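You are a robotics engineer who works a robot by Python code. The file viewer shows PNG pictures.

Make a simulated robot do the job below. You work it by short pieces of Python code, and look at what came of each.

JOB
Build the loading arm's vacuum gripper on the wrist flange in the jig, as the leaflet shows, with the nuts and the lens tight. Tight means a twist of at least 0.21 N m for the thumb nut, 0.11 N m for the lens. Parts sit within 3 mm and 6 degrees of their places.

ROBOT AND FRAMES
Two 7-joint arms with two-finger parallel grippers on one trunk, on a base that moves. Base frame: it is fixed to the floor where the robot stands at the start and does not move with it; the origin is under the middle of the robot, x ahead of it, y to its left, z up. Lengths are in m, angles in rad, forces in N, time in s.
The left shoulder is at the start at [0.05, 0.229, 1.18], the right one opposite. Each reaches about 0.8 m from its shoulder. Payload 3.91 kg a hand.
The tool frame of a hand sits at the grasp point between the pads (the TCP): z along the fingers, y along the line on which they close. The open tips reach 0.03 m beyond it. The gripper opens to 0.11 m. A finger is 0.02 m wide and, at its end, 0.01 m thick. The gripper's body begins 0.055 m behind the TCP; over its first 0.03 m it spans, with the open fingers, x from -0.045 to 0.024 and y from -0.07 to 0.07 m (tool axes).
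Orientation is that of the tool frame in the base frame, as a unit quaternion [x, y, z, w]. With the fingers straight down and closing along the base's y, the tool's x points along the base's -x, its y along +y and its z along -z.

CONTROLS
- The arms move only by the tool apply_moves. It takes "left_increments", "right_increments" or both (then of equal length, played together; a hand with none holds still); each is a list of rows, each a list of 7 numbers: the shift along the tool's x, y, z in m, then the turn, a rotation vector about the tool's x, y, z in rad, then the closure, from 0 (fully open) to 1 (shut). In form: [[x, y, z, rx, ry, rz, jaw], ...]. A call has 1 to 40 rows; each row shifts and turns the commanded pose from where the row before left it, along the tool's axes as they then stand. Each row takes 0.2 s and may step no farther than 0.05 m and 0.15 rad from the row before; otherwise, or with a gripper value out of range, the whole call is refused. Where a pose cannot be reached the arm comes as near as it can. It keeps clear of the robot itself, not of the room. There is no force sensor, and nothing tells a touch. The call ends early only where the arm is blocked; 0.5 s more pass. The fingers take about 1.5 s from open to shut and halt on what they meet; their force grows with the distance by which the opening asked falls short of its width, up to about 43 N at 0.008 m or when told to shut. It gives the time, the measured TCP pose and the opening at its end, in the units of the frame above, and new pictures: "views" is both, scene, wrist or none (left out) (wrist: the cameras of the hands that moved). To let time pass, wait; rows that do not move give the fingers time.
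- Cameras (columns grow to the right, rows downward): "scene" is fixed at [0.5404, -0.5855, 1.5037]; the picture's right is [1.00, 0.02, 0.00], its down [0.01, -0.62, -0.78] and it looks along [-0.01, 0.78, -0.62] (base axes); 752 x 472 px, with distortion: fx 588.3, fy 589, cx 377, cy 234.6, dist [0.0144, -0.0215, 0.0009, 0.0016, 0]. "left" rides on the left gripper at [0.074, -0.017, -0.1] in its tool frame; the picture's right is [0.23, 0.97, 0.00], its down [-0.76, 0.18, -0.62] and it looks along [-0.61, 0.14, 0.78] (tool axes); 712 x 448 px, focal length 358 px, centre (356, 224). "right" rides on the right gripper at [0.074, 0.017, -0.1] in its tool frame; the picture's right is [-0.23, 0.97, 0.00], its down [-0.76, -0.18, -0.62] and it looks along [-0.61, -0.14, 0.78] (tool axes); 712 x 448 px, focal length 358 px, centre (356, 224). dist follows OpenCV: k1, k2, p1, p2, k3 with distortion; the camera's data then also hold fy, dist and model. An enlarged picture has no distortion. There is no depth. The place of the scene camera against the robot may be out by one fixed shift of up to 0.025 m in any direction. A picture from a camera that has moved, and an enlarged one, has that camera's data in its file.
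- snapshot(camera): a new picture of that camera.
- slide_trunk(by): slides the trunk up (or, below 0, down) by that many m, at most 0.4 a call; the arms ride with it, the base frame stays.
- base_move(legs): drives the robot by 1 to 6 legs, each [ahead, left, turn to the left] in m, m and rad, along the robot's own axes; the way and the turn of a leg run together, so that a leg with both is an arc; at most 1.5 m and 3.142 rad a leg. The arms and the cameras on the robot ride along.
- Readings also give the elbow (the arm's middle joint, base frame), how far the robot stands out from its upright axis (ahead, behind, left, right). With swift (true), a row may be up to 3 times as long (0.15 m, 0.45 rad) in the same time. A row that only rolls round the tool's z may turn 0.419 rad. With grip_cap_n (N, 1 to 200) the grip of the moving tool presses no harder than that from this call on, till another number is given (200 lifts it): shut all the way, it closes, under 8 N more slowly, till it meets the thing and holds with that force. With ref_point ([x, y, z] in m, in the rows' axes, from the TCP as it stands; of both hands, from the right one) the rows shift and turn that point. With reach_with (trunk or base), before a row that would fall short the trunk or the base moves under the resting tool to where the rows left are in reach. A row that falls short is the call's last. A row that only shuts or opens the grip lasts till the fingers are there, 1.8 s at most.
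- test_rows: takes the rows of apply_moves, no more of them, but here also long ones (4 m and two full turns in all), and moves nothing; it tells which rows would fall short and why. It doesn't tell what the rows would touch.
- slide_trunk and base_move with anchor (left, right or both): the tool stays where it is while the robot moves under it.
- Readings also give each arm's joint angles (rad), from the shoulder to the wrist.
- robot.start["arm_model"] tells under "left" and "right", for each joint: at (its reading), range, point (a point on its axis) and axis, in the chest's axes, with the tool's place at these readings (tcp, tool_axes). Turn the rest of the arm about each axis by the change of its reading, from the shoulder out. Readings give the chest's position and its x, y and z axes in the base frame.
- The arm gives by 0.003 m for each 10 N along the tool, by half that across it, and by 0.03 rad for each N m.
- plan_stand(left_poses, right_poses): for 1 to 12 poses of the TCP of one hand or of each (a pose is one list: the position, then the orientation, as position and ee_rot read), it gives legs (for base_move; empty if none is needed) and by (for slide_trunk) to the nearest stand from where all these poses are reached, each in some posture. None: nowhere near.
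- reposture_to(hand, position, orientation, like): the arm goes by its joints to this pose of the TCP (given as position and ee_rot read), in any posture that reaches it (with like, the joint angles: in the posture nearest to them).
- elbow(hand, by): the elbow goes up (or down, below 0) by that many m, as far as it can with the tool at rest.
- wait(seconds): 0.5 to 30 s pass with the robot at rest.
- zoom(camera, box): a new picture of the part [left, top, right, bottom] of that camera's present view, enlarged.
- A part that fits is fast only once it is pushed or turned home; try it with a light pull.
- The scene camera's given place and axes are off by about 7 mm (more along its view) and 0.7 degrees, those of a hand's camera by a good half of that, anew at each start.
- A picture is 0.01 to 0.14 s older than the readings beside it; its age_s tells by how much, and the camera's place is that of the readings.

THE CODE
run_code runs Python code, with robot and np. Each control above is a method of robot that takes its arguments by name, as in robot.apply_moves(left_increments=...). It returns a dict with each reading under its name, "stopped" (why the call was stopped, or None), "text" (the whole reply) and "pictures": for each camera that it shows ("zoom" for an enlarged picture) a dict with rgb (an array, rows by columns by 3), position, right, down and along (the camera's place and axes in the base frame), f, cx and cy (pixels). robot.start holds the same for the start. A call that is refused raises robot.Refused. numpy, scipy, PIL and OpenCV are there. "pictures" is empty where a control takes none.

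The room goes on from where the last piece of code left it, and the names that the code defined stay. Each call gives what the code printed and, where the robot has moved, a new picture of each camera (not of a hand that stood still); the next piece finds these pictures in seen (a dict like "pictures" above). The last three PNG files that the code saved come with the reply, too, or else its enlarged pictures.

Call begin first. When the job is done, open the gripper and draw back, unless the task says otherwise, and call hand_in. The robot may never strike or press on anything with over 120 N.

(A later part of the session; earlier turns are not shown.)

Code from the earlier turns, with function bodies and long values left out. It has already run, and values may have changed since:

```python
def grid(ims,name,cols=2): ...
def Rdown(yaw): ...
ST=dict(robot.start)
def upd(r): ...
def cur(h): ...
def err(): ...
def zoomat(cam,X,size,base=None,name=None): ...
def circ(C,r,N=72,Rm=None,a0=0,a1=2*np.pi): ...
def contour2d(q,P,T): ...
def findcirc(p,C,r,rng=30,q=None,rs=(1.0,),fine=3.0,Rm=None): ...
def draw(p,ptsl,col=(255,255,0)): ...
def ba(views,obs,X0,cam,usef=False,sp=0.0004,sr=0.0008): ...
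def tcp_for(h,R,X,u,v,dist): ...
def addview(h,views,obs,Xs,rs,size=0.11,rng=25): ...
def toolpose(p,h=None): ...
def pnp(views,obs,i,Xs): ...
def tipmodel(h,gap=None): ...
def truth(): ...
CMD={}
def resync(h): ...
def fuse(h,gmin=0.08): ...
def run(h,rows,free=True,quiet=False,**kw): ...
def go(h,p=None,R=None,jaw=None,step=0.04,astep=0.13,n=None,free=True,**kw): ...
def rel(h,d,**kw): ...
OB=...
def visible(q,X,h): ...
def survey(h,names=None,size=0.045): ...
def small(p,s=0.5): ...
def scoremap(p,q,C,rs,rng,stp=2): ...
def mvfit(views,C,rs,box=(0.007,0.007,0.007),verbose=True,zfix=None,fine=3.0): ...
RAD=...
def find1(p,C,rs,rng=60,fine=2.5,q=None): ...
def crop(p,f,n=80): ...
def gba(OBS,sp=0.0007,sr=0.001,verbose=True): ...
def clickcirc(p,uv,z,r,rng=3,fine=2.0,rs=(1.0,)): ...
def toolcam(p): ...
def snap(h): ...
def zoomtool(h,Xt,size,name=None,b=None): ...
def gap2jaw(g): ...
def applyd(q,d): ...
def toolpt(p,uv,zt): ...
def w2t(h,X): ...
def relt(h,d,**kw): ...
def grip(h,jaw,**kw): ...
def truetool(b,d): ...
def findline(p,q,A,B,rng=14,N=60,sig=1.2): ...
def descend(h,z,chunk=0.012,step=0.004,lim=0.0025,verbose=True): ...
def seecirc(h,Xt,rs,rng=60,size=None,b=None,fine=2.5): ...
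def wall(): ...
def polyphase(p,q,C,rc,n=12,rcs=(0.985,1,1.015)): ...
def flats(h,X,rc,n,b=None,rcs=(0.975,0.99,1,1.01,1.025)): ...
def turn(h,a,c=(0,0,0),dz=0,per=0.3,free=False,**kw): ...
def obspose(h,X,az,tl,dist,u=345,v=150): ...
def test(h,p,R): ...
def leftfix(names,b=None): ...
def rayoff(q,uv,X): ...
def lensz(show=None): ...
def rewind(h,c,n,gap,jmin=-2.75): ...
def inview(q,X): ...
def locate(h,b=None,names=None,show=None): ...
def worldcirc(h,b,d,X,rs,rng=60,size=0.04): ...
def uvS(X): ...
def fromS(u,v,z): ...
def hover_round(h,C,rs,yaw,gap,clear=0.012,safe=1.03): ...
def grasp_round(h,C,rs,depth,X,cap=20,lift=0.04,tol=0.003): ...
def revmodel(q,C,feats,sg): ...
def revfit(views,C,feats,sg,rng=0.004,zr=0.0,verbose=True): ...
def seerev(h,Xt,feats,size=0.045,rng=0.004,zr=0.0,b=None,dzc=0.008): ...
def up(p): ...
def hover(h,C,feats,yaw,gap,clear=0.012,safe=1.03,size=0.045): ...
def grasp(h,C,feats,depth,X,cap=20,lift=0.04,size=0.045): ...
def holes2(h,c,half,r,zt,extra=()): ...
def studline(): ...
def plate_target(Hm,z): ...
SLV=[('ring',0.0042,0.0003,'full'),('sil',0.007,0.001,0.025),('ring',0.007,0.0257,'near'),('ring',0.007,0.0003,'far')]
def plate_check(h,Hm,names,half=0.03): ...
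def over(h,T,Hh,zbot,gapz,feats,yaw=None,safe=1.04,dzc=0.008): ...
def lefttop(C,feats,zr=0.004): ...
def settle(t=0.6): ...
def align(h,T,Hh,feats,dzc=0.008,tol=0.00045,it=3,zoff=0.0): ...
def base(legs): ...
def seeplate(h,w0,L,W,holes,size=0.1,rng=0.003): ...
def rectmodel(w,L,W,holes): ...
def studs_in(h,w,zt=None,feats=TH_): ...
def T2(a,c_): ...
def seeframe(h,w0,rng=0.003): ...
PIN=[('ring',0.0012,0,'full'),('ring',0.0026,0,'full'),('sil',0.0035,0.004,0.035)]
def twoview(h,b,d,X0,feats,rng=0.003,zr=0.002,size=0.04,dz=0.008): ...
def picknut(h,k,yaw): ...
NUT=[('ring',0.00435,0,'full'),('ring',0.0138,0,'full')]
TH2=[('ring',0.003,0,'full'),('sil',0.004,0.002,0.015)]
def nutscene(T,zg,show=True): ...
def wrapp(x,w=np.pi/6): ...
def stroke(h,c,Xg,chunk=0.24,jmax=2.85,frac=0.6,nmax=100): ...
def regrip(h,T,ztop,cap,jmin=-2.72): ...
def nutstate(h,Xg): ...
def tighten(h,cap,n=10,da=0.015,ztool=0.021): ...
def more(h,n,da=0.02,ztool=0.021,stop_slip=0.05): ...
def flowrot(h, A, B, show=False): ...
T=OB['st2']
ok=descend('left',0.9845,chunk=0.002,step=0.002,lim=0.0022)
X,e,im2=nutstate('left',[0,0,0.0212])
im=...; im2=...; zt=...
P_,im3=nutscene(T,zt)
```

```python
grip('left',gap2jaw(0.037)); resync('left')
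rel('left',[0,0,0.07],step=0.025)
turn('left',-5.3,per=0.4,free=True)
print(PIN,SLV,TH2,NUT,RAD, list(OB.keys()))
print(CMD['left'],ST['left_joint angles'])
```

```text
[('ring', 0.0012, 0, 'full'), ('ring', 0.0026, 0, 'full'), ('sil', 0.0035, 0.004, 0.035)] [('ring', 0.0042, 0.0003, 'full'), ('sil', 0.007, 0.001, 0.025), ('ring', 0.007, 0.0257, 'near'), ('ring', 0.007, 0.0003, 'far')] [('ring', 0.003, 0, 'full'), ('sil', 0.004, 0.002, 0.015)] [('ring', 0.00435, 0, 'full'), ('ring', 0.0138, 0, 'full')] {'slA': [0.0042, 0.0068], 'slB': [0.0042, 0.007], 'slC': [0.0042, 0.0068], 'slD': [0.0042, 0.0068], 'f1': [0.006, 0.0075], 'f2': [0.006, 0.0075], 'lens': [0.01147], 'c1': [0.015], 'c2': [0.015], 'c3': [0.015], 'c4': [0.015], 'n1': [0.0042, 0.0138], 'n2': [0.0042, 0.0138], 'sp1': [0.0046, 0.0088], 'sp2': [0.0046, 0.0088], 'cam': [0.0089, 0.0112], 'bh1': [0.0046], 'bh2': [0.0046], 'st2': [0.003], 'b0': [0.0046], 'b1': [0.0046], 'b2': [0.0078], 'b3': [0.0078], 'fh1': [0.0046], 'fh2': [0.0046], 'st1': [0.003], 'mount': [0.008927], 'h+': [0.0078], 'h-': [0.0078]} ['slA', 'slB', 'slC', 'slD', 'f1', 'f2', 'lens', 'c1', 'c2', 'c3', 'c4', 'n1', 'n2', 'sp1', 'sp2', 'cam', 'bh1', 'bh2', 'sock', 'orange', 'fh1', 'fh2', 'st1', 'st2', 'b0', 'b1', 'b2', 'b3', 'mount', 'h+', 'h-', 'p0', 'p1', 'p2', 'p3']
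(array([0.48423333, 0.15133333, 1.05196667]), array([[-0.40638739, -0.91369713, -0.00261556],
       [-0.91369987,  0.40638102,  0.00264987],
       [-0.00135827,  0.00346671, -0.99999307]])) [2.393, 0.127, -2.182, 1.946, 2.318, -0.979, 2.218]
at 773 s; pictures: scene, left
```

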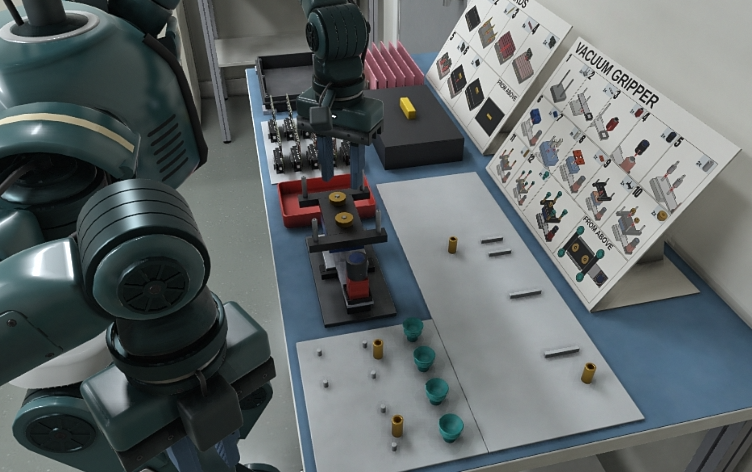

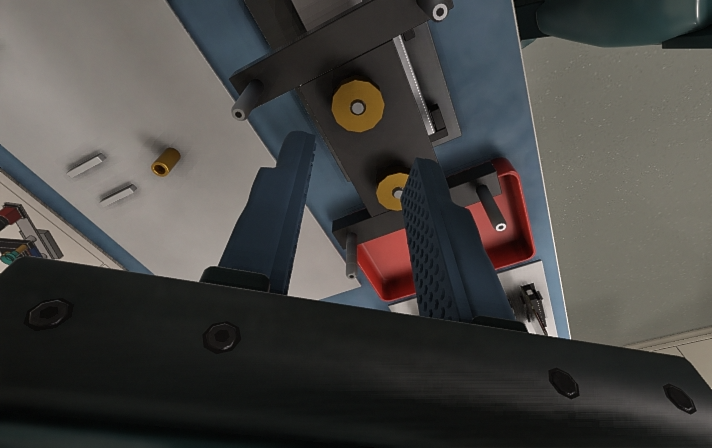

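```python
go('left',CMD['left'][0]+[0,0,0.0],Rdown(1.8236),jaw=gap2jaw(0.06)); settle(0.6)
b=snap('left')
OB['n1']=OB['st1']+[0,0,0.9585-0.9604]; OB['n2']=OB['st2']+[0,0,0.9594-0.9604]
d=locate('left',b,names=['st1','st2','slB'])
PIN=[('ring',0.0014,0,'full'),('ring',0.0028,0,'full'),('sil',0.0038,0.004,0.035)]
ims=[]
for k in ['st1','st2','p0','p1','p2','p3']:
    X,im=twoview('left',b,d,OB[k],PIN if k[0]=='p' else [('ring',0.003,0,'full')],rng=0.003,zr=0.0012,size=0.03,dz=0.004)
    print(k,(np.array(uvS(X))*1e3).round(1),'was',(np.array(uvS(OB[k]))*1e3).round(1))
    ims+= [im[0][:,130:580],im[1][10:458,150:600]]
grid([small(i,0.7) if False else i for i in ims],'a.png',4)
```

```text
locate [ 0.3  0.2  0.7 -0.3  1.  -6. ] {'st1': 1.5, 'st2': 1.3}
st1 [2.000e-01 5.960e+01 9.607e+02] was [3.000e-01 5.970e+01 9.604e+02]
st2 [-0.000e+00 -4.000e-01  9.609e+02] was [-2.000e-01 -2.000e-01  9.604e+02]
p0 [-48.6  91.  983.9] was [-47.8  90.6 984.7]
p1 [ 47.5  91.4 986.8] was [ 48.3  89.3 985.3]
p2 [ 47.4 -29.5 985.4] was [ 47.9 -29.7 985.1]
p3 [-48.9 -29.2 985.2] was [-48.5 -29.3 985.1]
at 775 s; pictures: scene, left, a.png
```

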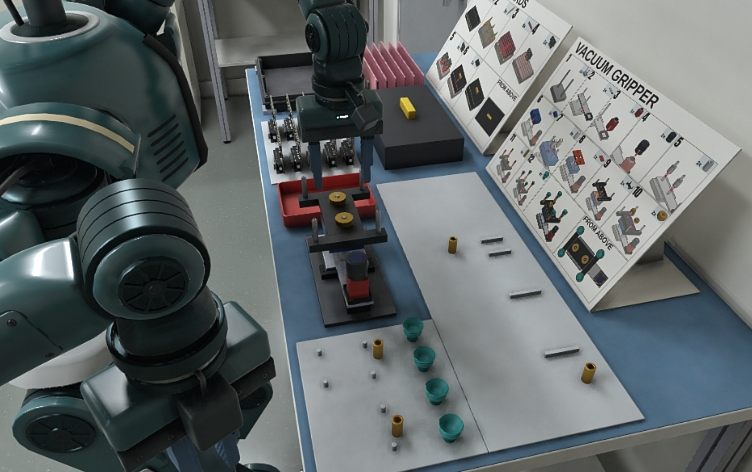

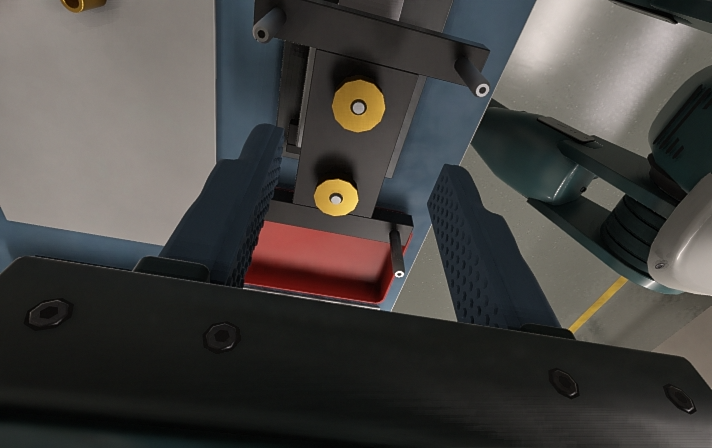

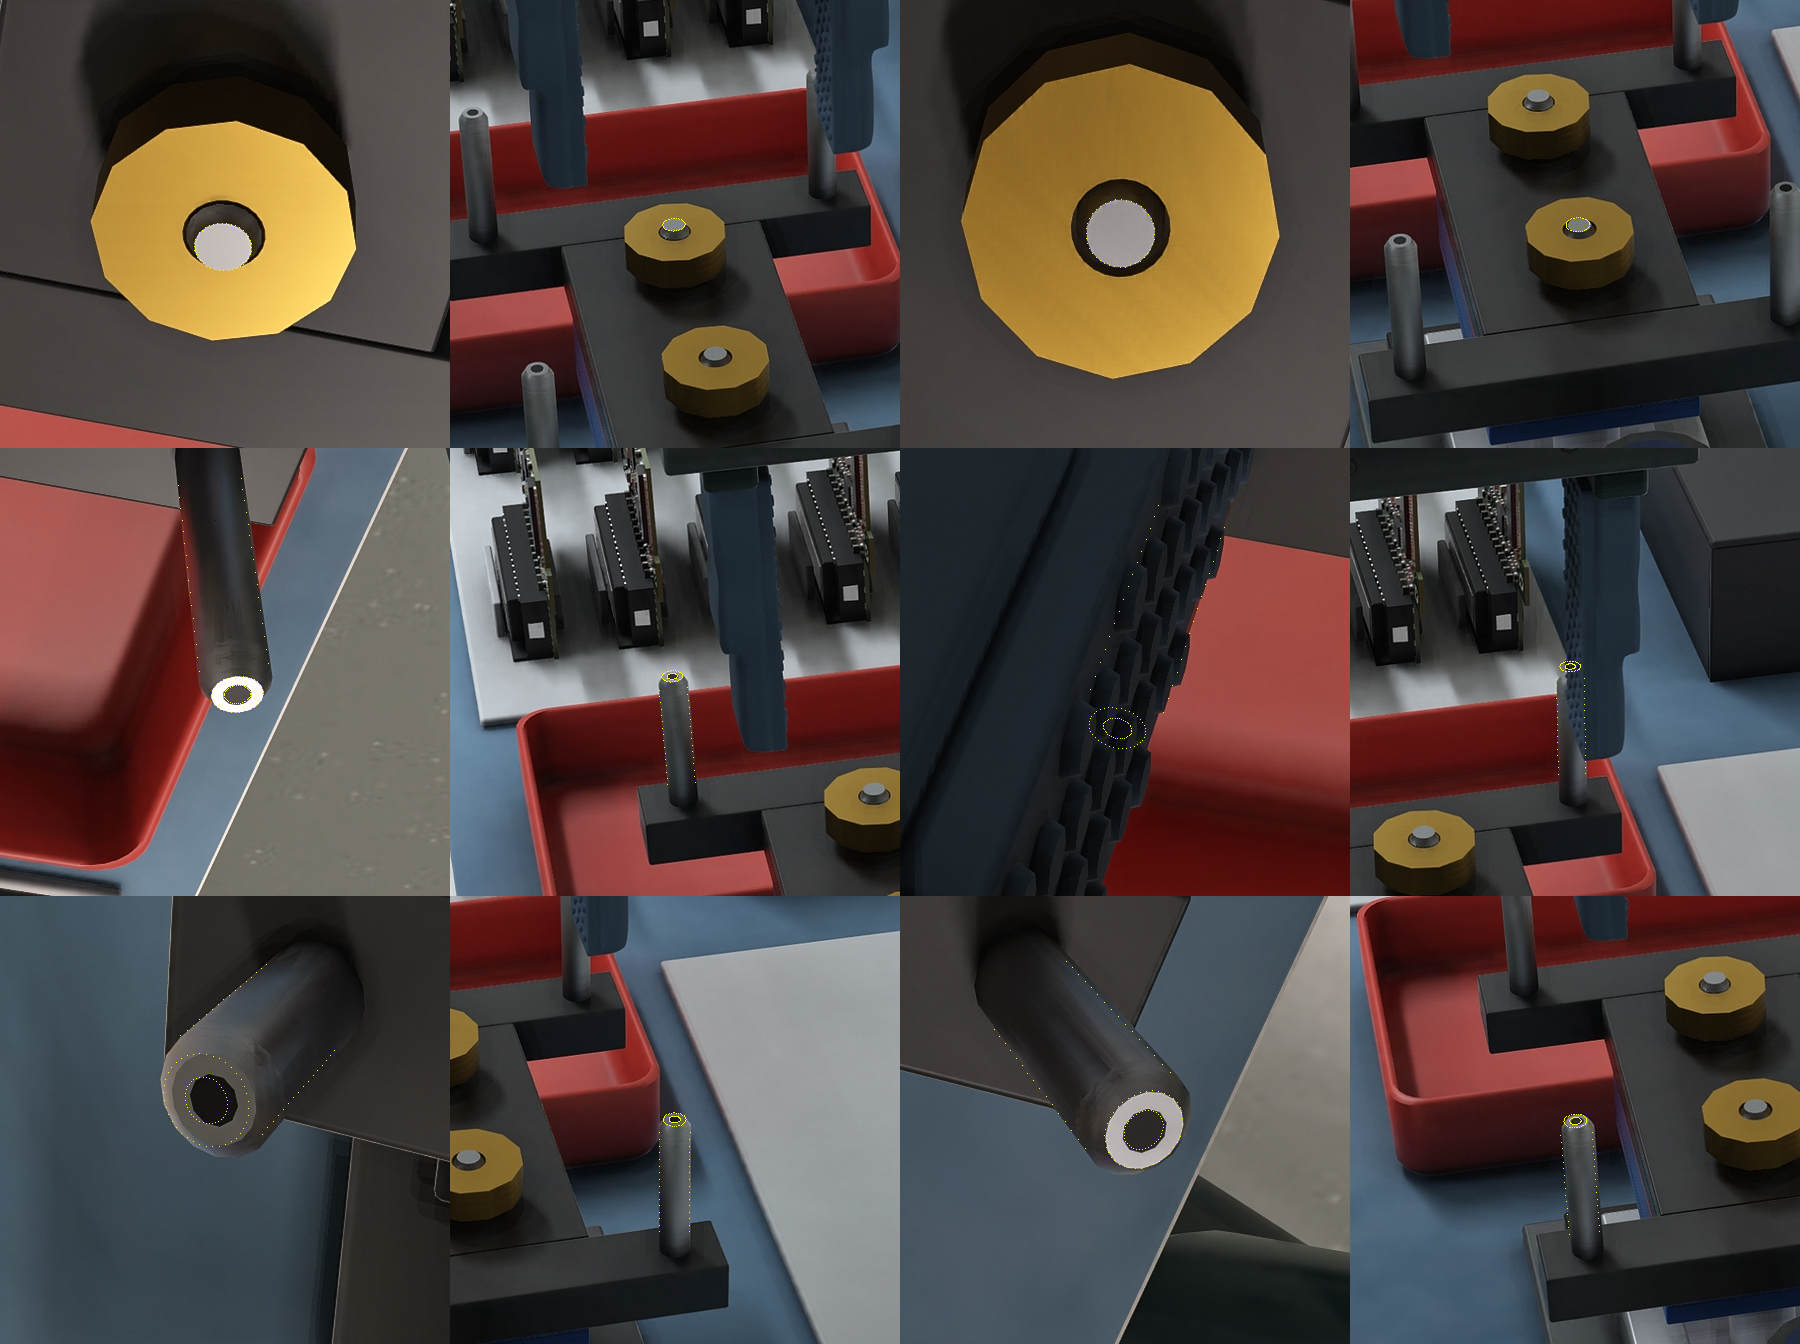

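```python
go('left',[T[0],T[1],1.02],Rdown(1.25),jaw=gap2jaw(0.038),step=0.02); settle()
X,im0=seerev('left',w2t('left',OB['n2']),NUT); assert np.hypot(*X[:2])<0.003
relt('left',[X[0]*0.8,X[1]*0.8,0])
assert descend('left',0.9594+0.021,chunk=0.02,step=0.008)
zt,im=regrip('left',T,0.9594,15)
adv,hit,im2=stroke('left',[0,0.00017],[0,0,0.021])
zt-=adv/(2*np.pi)*0.00125
P_,im3=nutscene(T,zt); print(hit,err(),ST['left_joint angles'])
grid([im2,im3],'a.png',2)
```

```text
fit [ 0.43 -0.55 60.72] score 1.1
[(1.0003, -0.1, 1.0, 1.4), (0.9804, 0.0, -0.2, 2.0)]
  scene: nut top z 959.42 lateral x 0.62
  fit [ 0.51 -0.36 21.7 ] score 1.11
  regrip shift [ 0.4 -0.3  0.7] gap 0.0264 err mm [ 0.9 -0.2 -0.2] mrad [ 1.   1.6 -6.6]
[(0.24, 0.0, -5, -0.2), (0.48, -0.0, -4, -0.3), (0.72, 0.0, -5, -0.3), (0.96, -0.01, -7, -0.3), (1.2, 0.0, -4, -0.3), (1.44, 0.0, -2, -0.4), (1.68, 0.0, -4, -0.4), (1.92, 0.0, -2, -0.5), (2.16, 0.0, -4, -0.5), (2.4, -0.0, -1, -0.6), (2.64, -0.01, -4, -0.6), (2.88, 0.0, 1, -0.6), (3.12, -0.0, -7, -0.6), (3.36, 0.0, -2, -0.6), (3.6, -0.01, -4, -0.1), (3.84, 0.0, -2, -0.1), (4.08, -0.01, -5, -0.0), (4.32, 0.01, 0, -0.1), (4.56, 0.0, -2, 1.3), (4.8, 0.0, -1, 1.2), (5.04, 0.0, -1, 1.2), (5.28, -0.0, -1, 1.2)] nut in hand [ 0.2  0.1 21. ] advance 5.32
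  scene: nut top z 958.41 lateral x -0.08
False err mm [-0.5 -0.1  1.2] mrad [-2.2  2.4 -1. ] [1.805, 0.29, -1.833, 1.969, 1.709, -1.307, -2.676]
at 801 s; pictures: scene, left, a.png
```

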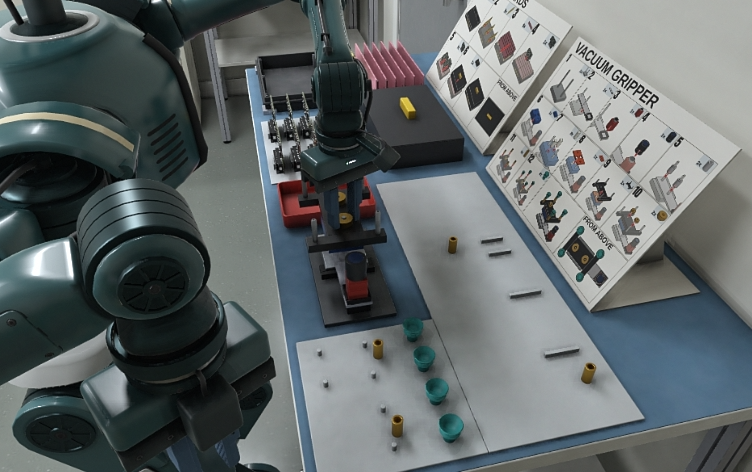

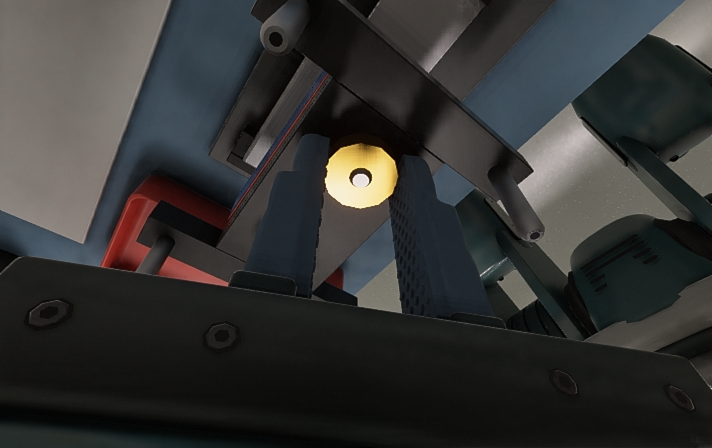

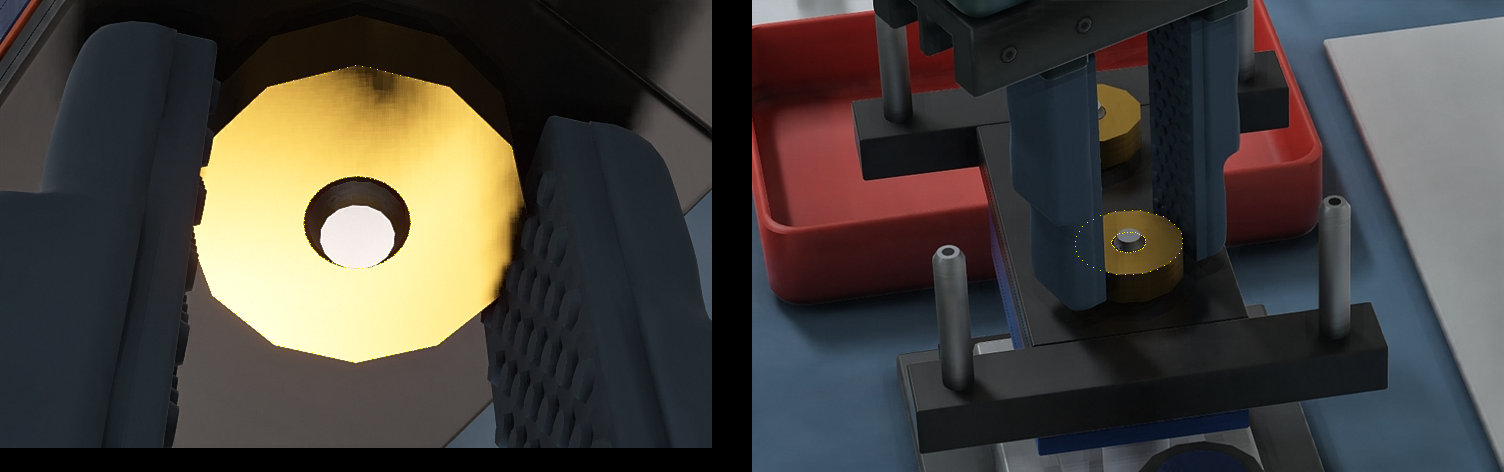

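```python
zt,im=regrip('left',T,0.9584,15)
adv,hit,im2=stroke('left',[0,0.00017],[0,0,0.021],chunk=0.12,nmax=25)
print(hit,err(),ST['left_joint angles'])
P_,im3=nutscene(T,0.9583)
grid([im2,im3],'a.png',2)
```

```text
scene: nut top z 958.42 lateral x -0.06
  fit [-0.77  1.78 22.55] score 1.09
  regrip shift [-0.6  1.4  1.6] gap 0.0271 err mm [ 0.4  0.  -0.3] mrad [ 1.9 -4.  -7.9]
[(0.12, 0.1, 0, -0.3)] nut in hand [-0.   0.4 21. ] advance 0.02
True err mm [ 0.5  0.  -0.3] mrad [ 1.7 -4.1 -0.1] [2.218, 0.079, -2.241, 1.972, 2.086, -0.855, 2.248]
  scene: nut top z 958.43 lateral x -0.04
at 808 s; pictures: scene, left, a.png
```

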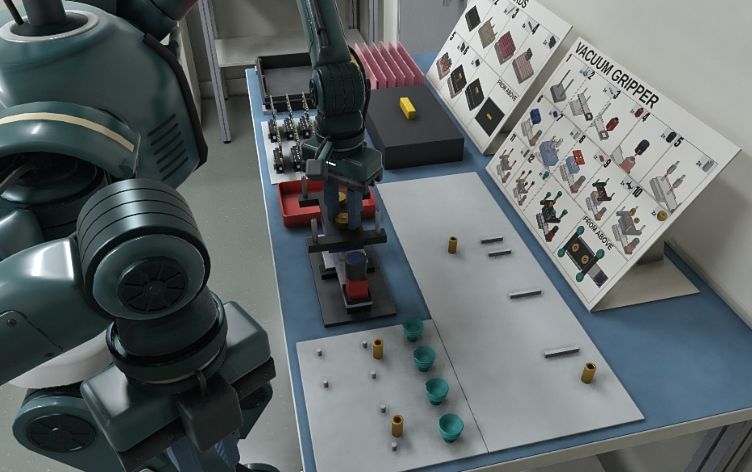

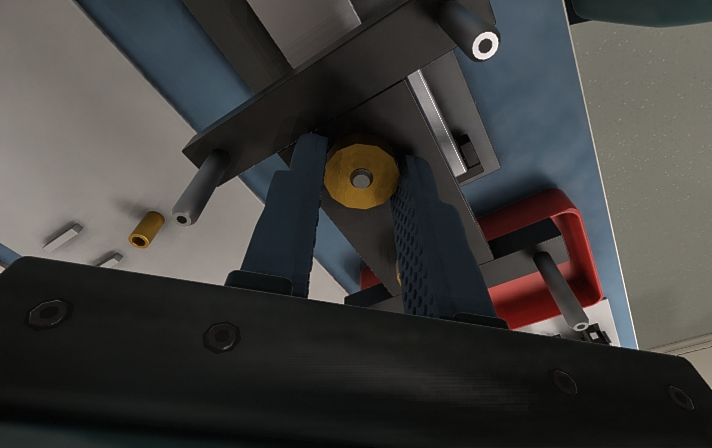

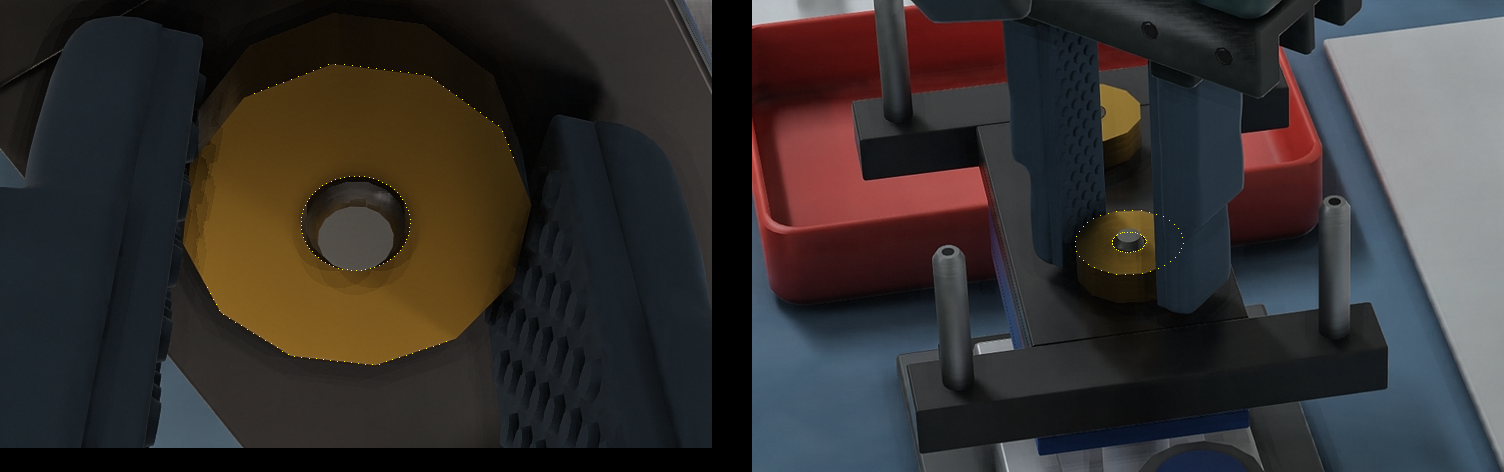

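```python
im=tighten('left',200,n=4)
im=more('left',45,da=0.025)
print(ST['left_joint angles'],err())
A=snap('left'); ja=ST['left_joint angles']
grip('left',gap2jaw(0.037)); settle(0.6)
B=snap('left'); print(ja,ST['left_joint angles'],err())
x=flowrot('left',A,B)
P_,im3=nutscene(T,0.9583)
grid([im,im3],'a.png',2)
```

```text
gap 0.027 centre [-0.   0.4 21. ] phase -0.007
turn, j7 lag, yaw lag, slip, gap
(0.015, 13.0, 9.0, -0.0, 0.027)
(0.03, 3.0, 5.0, -0.0, 0.027)
(0.045, 7.0, 8.0, -0.0, 0.027)
(0.06, 10.0, 9.0, -0.0, 0.027)
turn, d j7 lag, yaw err, slip, gap
(0.025, 2.0, 5.0, -0.0, 0.027)
(0.05, 6.0, 4.0, -0.0, 0.027)
(0.075, 9.0, 4.0, 0.005, 0.027)
(0.1, 15.0, 5.0, -0.0, 0.027)
(0.125, 15.0, 5.0, 0.005, 0.027)
(0.15, 23.0, 8.0, -0.0, 0.027)
(0.175, 23.0, 8.0, 0.005, 0.027)
(0.2, 20.0, 0.0, 0.005, 0.027)
(0.225, 30.0, 7.0, 0.005, 0.027)
(0.25, 30.0, 4.0, 0.005, 0.027)
(0.275, 38.0, 11.0, 0.005, 0.027)
(0.3, 38.0, 6.0, 0.005, 0.027)
(0.325, 39.0, 3.0, 0.005, 0.027)
(0.35, 48.0, 8.0, 0.005, 0.027)
(0.375, 47.0, 5.0, 0.005, 0.027)
(0.4, 39.0, 1.0, 0.005, 0.027)
(0.425, 41.0, 8.0, 0.005, 0.027)
(0.45, 43.0, 4.0, 0.005, 0.027)
(0.475, 49.0, 8.0, 0.005, 0.027)
(0.5, 50.0, 4.0, 0.005, 0.027)
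(0.525, 54.0, 6.0, 0.005, 0.027)
(0.55, 56.0, 8.0, 0.005, 0.027)
(0.575, 58.0, 8.0, 0.005, 0.027)
(0.6, 63.0, 8.0, 0.01, 0.027)
(0.625, 67.0, 6.0, 0.01, 0.027)
(0.65, 64.0, 1.0, 0.01, 0.027)
(0.675, 66.0, 7.0, 0.01, 0.027)
(0.7, 63.0, -1.0, 0.01, 0.027)
(0.725, 71.0, 6.0, 0.01, 0.027)
(0.75, 73.0, 9.0, 0.01, 0.027)
(0.775, 68.0, 5.0, 0.01, 0.027)
(0.8, 72.0, 8.0, 0.01, 0.027)
(0.825, 76.0, 7.0, 0.01, 0.027)
(0.85, 77.0, 6.0, 0.015, 0.027)
(0.875, 77.0, 7.0, 0.02, 0.027)
(0.9, 80.0, 8.0, 0.02, 0.0264)
(0.925, 82.0, 9.0, 0.02, 0.0264)
(0.95, 86.0, 7.0, 0.025, 0.0264)
(0.975, 78.0, 2.0, 0.03, 0.0264)
(1.0, 87.0, 11.0, 0.03, 0.0264)
(1.025, 88.0, 8.0, 0.03, 0.0264)
(1.05, 90.0, 7.0, 0.035, 0.0264)
(1.075, 99.0, 12.0, 0.035, 0.0264)
(1.1, 90.0, 7.0, 0.055, 0.0264)
[2.089, 0.173, -2.114, 1.972, 1.939, -0.998, 1.292] err mm [ 0.5 -0.4 -0.5] mrad [-6.4 -0.2  7.3]
[2.089, 0.173, -2.114, 1.972, 1.939, -0.998, 1.292] [2.089, 0.173, -2.112, 1.976, 1.937, -1.0, 1.283] err mm [-0.4 -0.1 -0.7] mrad [-4.4 -0.3 -6.7]
n 81 tool moved mm [ 0.55 -0.14  0.04] mrad [ 0.1  7.  13.9] med res 0.591
  scene: nut top z 958.05 lateral x -0.17
at 835 s; pictures: scene, left, a.png
```

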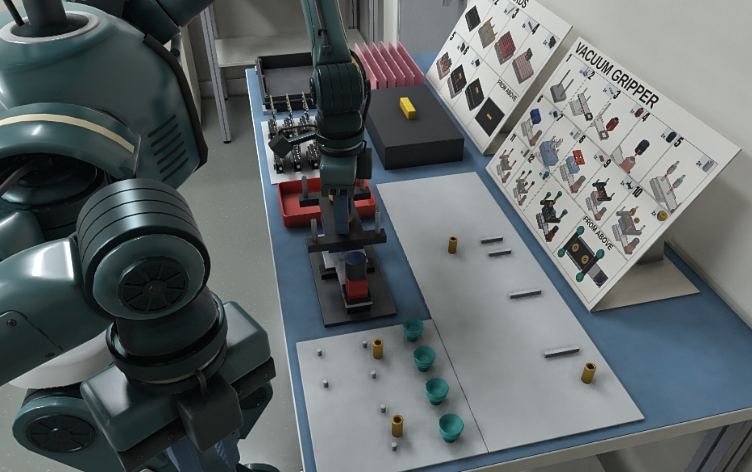

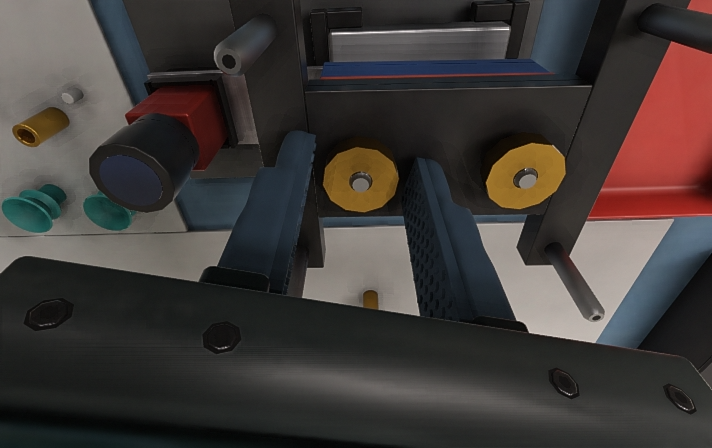

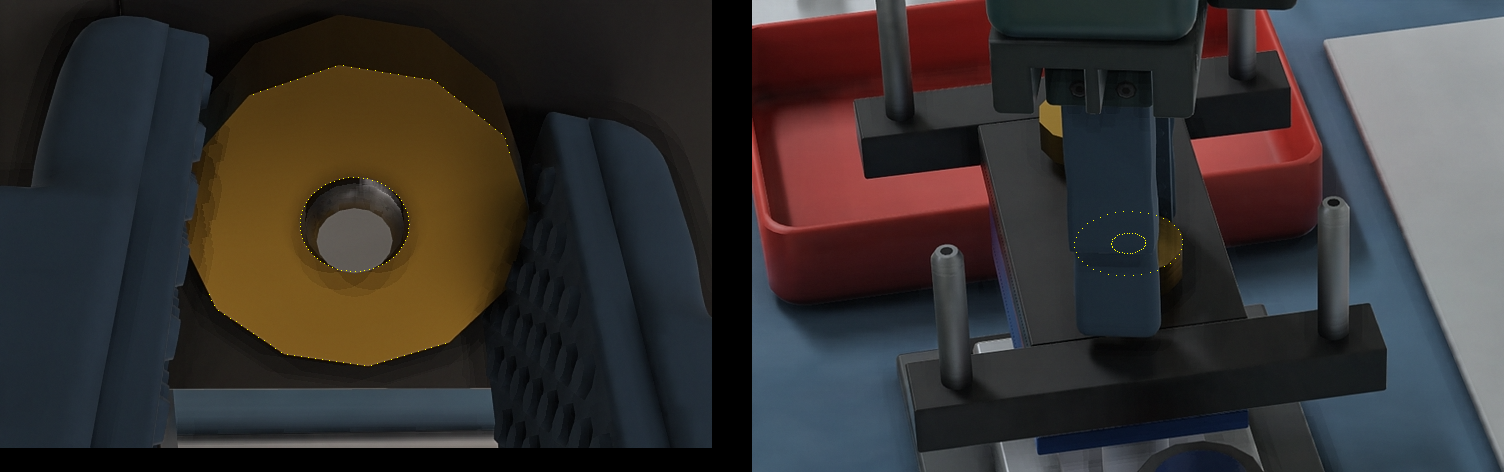

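```python
def retight(h,k,yaw,n=30):
    T_=OB[k]; C=np.array([T_[0],T_[1],0.9583])
    resync(h); p=CMD[h][0]; go(h,[p[0],p[1],1.015],jaw=gap2jaw(0.038),step=0.02)
    go(h,[C[0],C[1],1.015],Rdown(yaw),step=0.02); settle()
    X,im0=seerev(h,w2t(h,C),NUT); assert np.hypot(*X[:2])<0.003
    relt(h,[X[0]*0.8,X[1]*0.8,0])
    assert descend(h,0.9583+0.021,chunk=0.02,step=0.008); settle()
    zt=(cur(h)[0][2]+CMD[h][0][2])/2-0.9583
    X,e,_=nutstate(h,[0,0,zt]); print('nut',(X*1e3).round(1))
    relt(h,[X[0]*0.8,X[1]*0.8,0]); turn(h,e,free=True)
    grip(h,1.0,grip_cap_n=200); settle(0.5)
    im=more(h,n,da=0.025,ztool=zt)
    A=snap(h); ja=ST[h+'_joint angles']; print(err())
    grip(h,gap2jaw(0.037)); settle(0.6)
    B=snap(h); print(ja,ST[h+'_joint angles'],err())
    flowrot(h,A,B); return im
im=retight('left','st1',0.9)
grid([im],'a.png',1)
```

```text
fit [-0.72  0.35 56.87] score 1.13
[(0.995, -0.8, 1.4, -0.1), (0.9793, -1.9, 1.4, 1.2)]
nut [ 0.5 -0.6 21.5]
turn, d j7 lag, yaw err, slip, gap
(0.025, 2.0, 2.0, 0.02, 0.0259)
(0.05, 3.0, 1.0, 0.045, 0.0254)
(0.075, 9.0, 3.0, 0.07, 0.0254)
err mm [-0.8  0.3  0.2] mrad [-0.1  0.6  2.6]
[2.19, 0.311, -2.251, 2.1, 1.943, -0.923, 2.278] [2.19, 0.311, -2.251, 2.1, 1.941, -0.923, 2.276] err mm [-0.9  0.3  0.2] mrad [-0.1  0.6  2.6]
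n 90 tool moved mm [-0.01 -0.06  0.19] mrad [ 0.  -1.3  7.5] med res 0.215
at 846 s; pictures: scene, left, a.png
```

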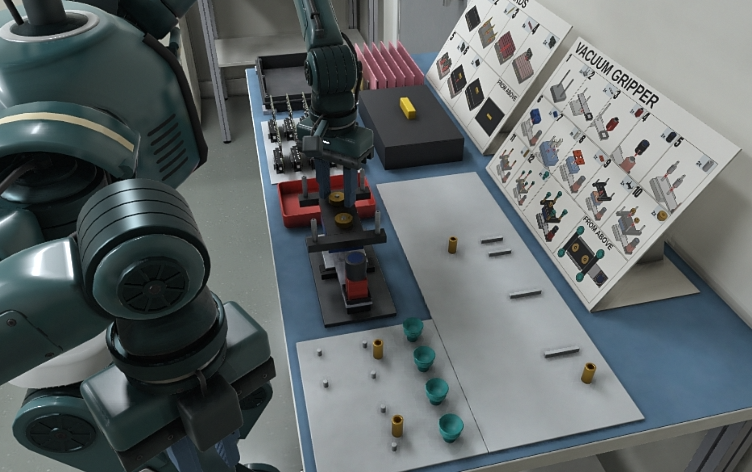

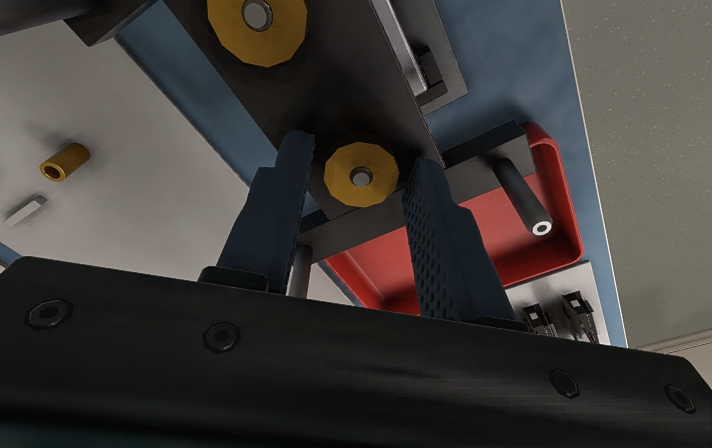

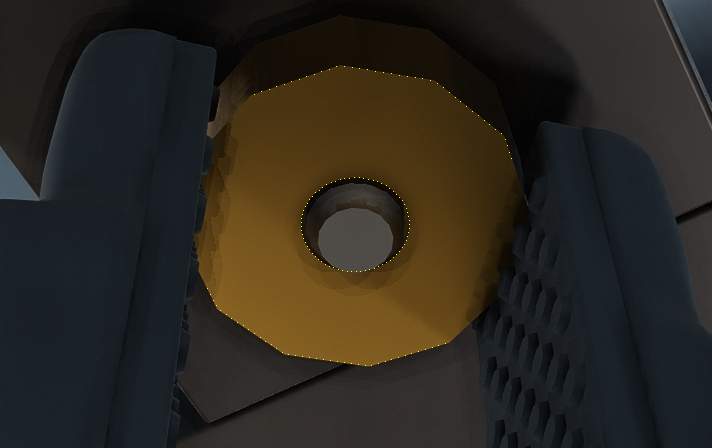

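```python
h='left'
relt(h,[0,0,0.003],free=False); zt=0.0185
X,e,_=nutstate(h,[0,0,zt]); print('nut',(X*1e3).round(1),e)
relt(h,[X[0]*0.6,X[1]*0.6,0]); turn(h,e-np.pi/6*0,free=True)
grip(h,1.0,grip_cap_n=200); settle(0.5)
X,e0,_=nutstate(h,[0,0,zt]); tot=0; log=[]
for k in range(14):
    turn(h,0.04); X,e,im=nutstate(h,X); s=-wrapp(e-e0); e0=e; tot+=s
    log.append((round(0.04*(k+1),2),round(tot,3),round(ST['err'][1][2]*1e3),ST[h+'_finger_gap']))
print([tuple(map(float,l)) for l in log])
A=snap(h); ja=ST[h+'_joint angles']; print(err())
grip(h,gap2jaw(0.037)); settle(0.6)
B=snap(h); print(ja,ST[h+'_joint angles'],err())
flowrot(h,A,B)
grid([im],'a.png',1)
```

```text
nut [ 0.6  0.1 18.5] -0.07179938779914946
[(0.04, 0.02, 5.0, 0.0258), (0.08, 0.07, 1.0, 0.0252), (0.12, 0.09, 12.0, 0.0251), (0.16, 0.13, 15.0, 0.0251), (0.2, 0.155, 29.0, 0.025), (0.24, 0.195, 32.0, 0.0254), (0.28, 0.235, 25.0, 0.0257), (0.32, 0.299, 19.0, 0.0259), (0.36, 0.314, 26.0, 0.0262), (0.4, 0.359, 21.0, 0.0265), (0.44, 0.419, 18.0, 0.0266), (0.48, 0.449, 18.0, 0.0267), (0.52, 0.504, 9.0, 0.027), (0.56, 0.524, 17.0, 0.027)]
err mm [-0.2  0.7  1.3] mrad [-2.1  0.3 17.4]
[2.138, 0.342, -2.204, 2.096, 1.894, -0.976, 1.827] [2.135, 0.344, -2.203, 2.096, 1.89, -0.977, 1.81] err mm [-0.2  0.7  0.8] mrad [ 1.7  1.4 -1.6]
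n 88 tool moved mm [-0.62 -0.54  2.01] mrad [-4.9  1.3 33.9] med res 0.267
at 858 s; pictures: scene, left, a.png
```

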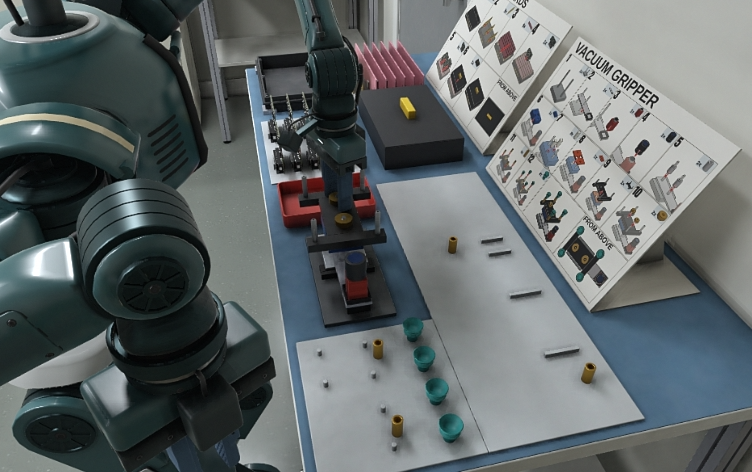

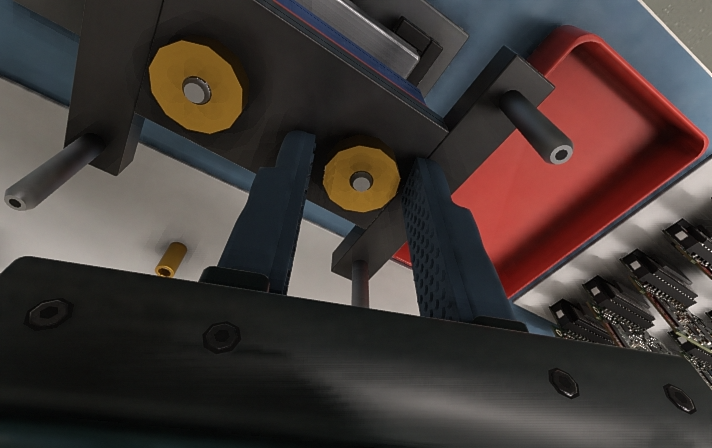

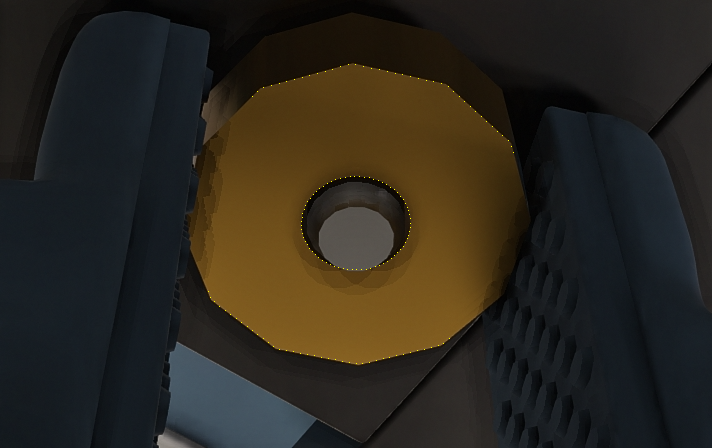

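```python
h='left'; C=np.array([OB['st2'][0],OB['st2'][1],0.9583])
resync(h); p=CMD[h][0]; go(h,[p[0],p[1],1.015],jaw=gap2jaw(0.038),step=0.02)
go(h,[C[0],C[1],1.015],Rdown(1.0),step=0.02); settle()
X,im0=seerev(h,w2t(h,C),NUT); assert np.hypot(*X[:2])<0.003
relt(h,[X[0]*0.8,X[1]*0.8,0])
assert descend(h,0.9583+0.0187,chunk=0.02,step=0.008); settle()
zt=(cur(h)[0][2]+CMD[h][0][2])/2-0.9583
X,e,_=nutstate(h,[0,0,zt]); print('nut',(X*1e3).round(1),e)
relt(h,[X[0]*0.7,X[1]*0.7,0]); turn(h,e,free=True); y0=ST['err'][1][2]
grip(h,1.0,grip_cap_n=200); settle(0.5)
X,e0,_=nutstate(h,[0,0,zt]); tot=0; log=[]
for k in range(20):
    turn(h,0.03); X,e,im=nutstate(h,X); s=-wrapp(e-e0); e0=e; tot+=s
    log.append((round(0.03*(k+1),2),round(tot,3),round(ST['err'][1][2]*1e3),ST[h+'_finger_gap']))
    if ST['err'][1][2]>0.017: break
print(y0,[tuple(map(float,l)) for l in log])
A=snap(h); ja=ST[h+'_joint angles']; print(err())
grip(h,gap2jaw(0.037)); settle(0.6)
B=snap(h); print(ja,ST[h+'_joint angles'],err())
flowrot(h,A,B)
grid([im],'a.png',1)
```

```text
fit [-0.75  0.69 56.07] score 1.02
[(0.9943, -0.4, 0.2, -1.4), (0.977, -1.7, 1.5, -0.2)]
nut [ 1.3 -0.2 18.7] -0.0967993877991496
0.004150771598707831 [(0.03, 0.0, 10.0, 0.0259), (0.06, 0.0, 15.0, 0.0259), (0.09, 0.0, 12.0, 0.0259), (0.12, 0.0, 15.0, 0.0259), (0.15, 0.0, 7.0, 0.0259), (0.18, 0.0, 23.0, 0.026)]
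err mm [1.2 0.7 0.2] mrad [ 4.2  2.  23.2]
[2.138, 0.131, -2.171, 1.967, 1.993, -0.941, 2.215] [2.136, 0.131, -2.168, 1.97, 1.988, -0.942, 2.197] err mm [-0.9  0.8 -0.3] mrad [2.4 1.1 0.8]
n 77 tool moved mm [0.53 1.58 0.1 ] mrad [ 3.9  1.6 31.9] med res 1.812
at 870 s; pictures: scene, left, a.png
```

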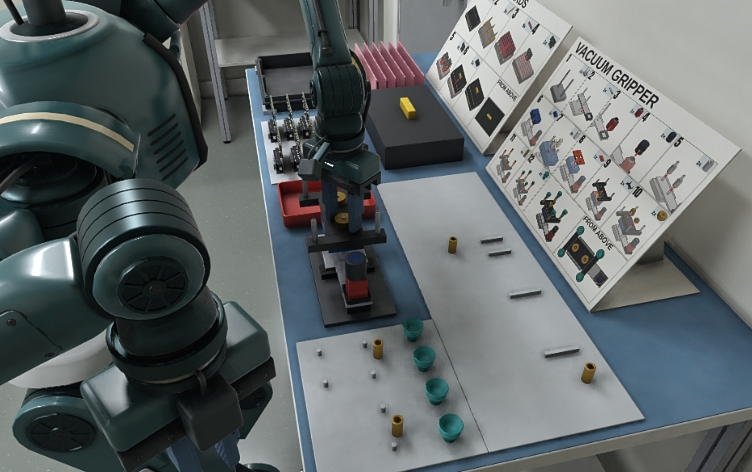

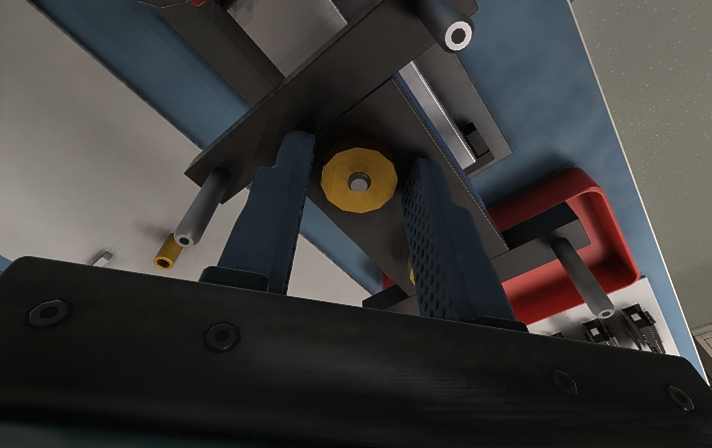

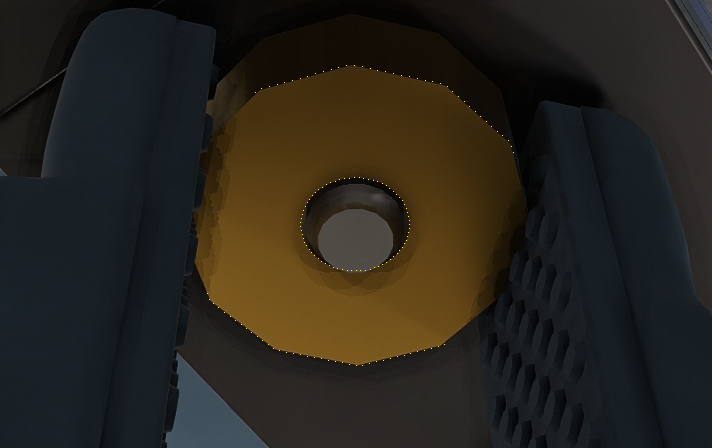

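```python
h='left'
resync(h); p=CMD[h][0]; go(h,[p[0],p[1],1.04],step=0.02)
L=fromS(0.0003,-0.0893,0.9524)
go(h,[L[0],L[1],1.04],Rdown(0.25),jaw=gap2jaw(0.048),step=0.02)
go(h,[L[0],L[1],1.0],step=0.02); settle()
print(err(),ST['left_joint angles'])
Xt=w2t(h,L)
X,Xr,im=seecirc(h,Xt,[0.01147],size=0.06)
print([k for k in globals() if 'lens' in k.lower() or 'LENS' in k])
s=zoomat('scene',L-[0,0,0.015],0.07)
grid([im,s['rgb']],'a.png',2)
```

```text
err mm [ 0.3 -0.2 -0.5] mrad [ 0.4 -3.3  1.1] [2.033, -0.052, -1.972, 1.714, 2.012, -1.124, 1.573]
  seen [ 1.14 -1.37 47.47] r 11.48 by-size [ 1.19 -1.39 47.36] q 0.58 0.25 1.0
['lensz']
at 874 s; pictures: scene, left, a.png
```

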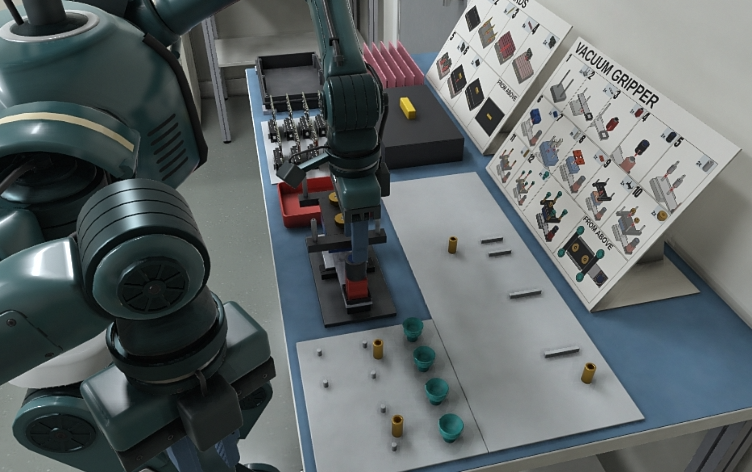

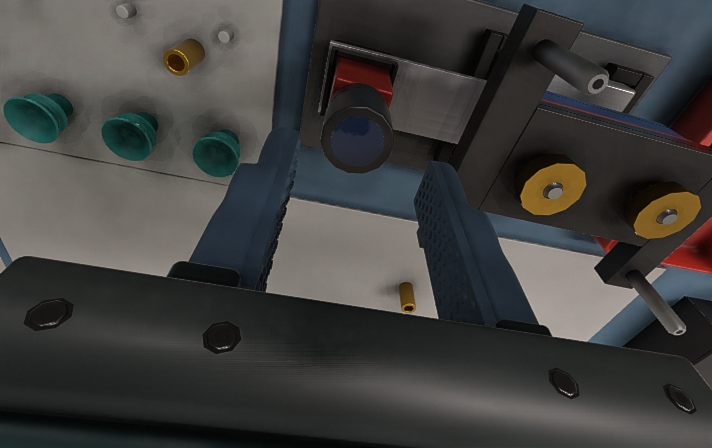

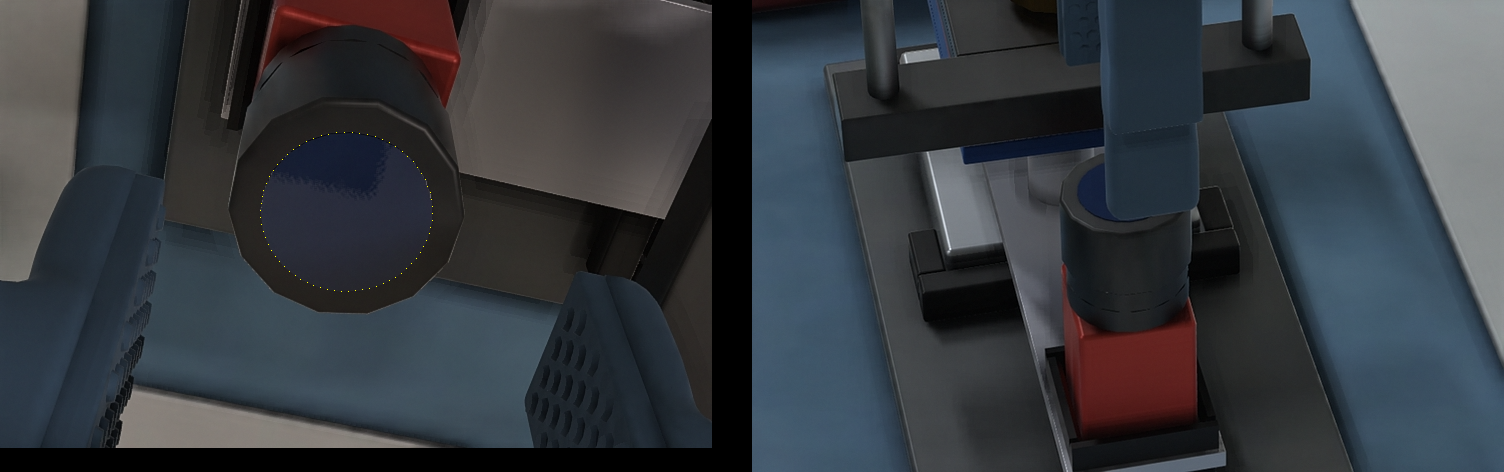

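```python
relt(h,[X[0],X[1],0])
assert descend(h,0.9524+0.014,chunk=0.02,step=0.008); settle()
X,Xr,im=seecirc(h,[0,0,0.014],[0.01147],size=0.05)
e,im1=flats(h,X,0.016,14)
print(err())
grid([im,im1],'a.png',2)
```

```text
[(0.98, 0.4, -1.0, 0.2), (0.9664, 1.3, 1.1, 0.3)]
  seen [ 1.07  0.74 14.  ] r 11.421 by-size [ 0.79  0.82 14.46] q 0.57 0.29 1.0
  flats off 0.15 rc 15.6
err mm [1.3 1.1 0.3] mrad [ 0.2 -2.   0.7]
at 877 s; pictures: scene, left, a.png
```

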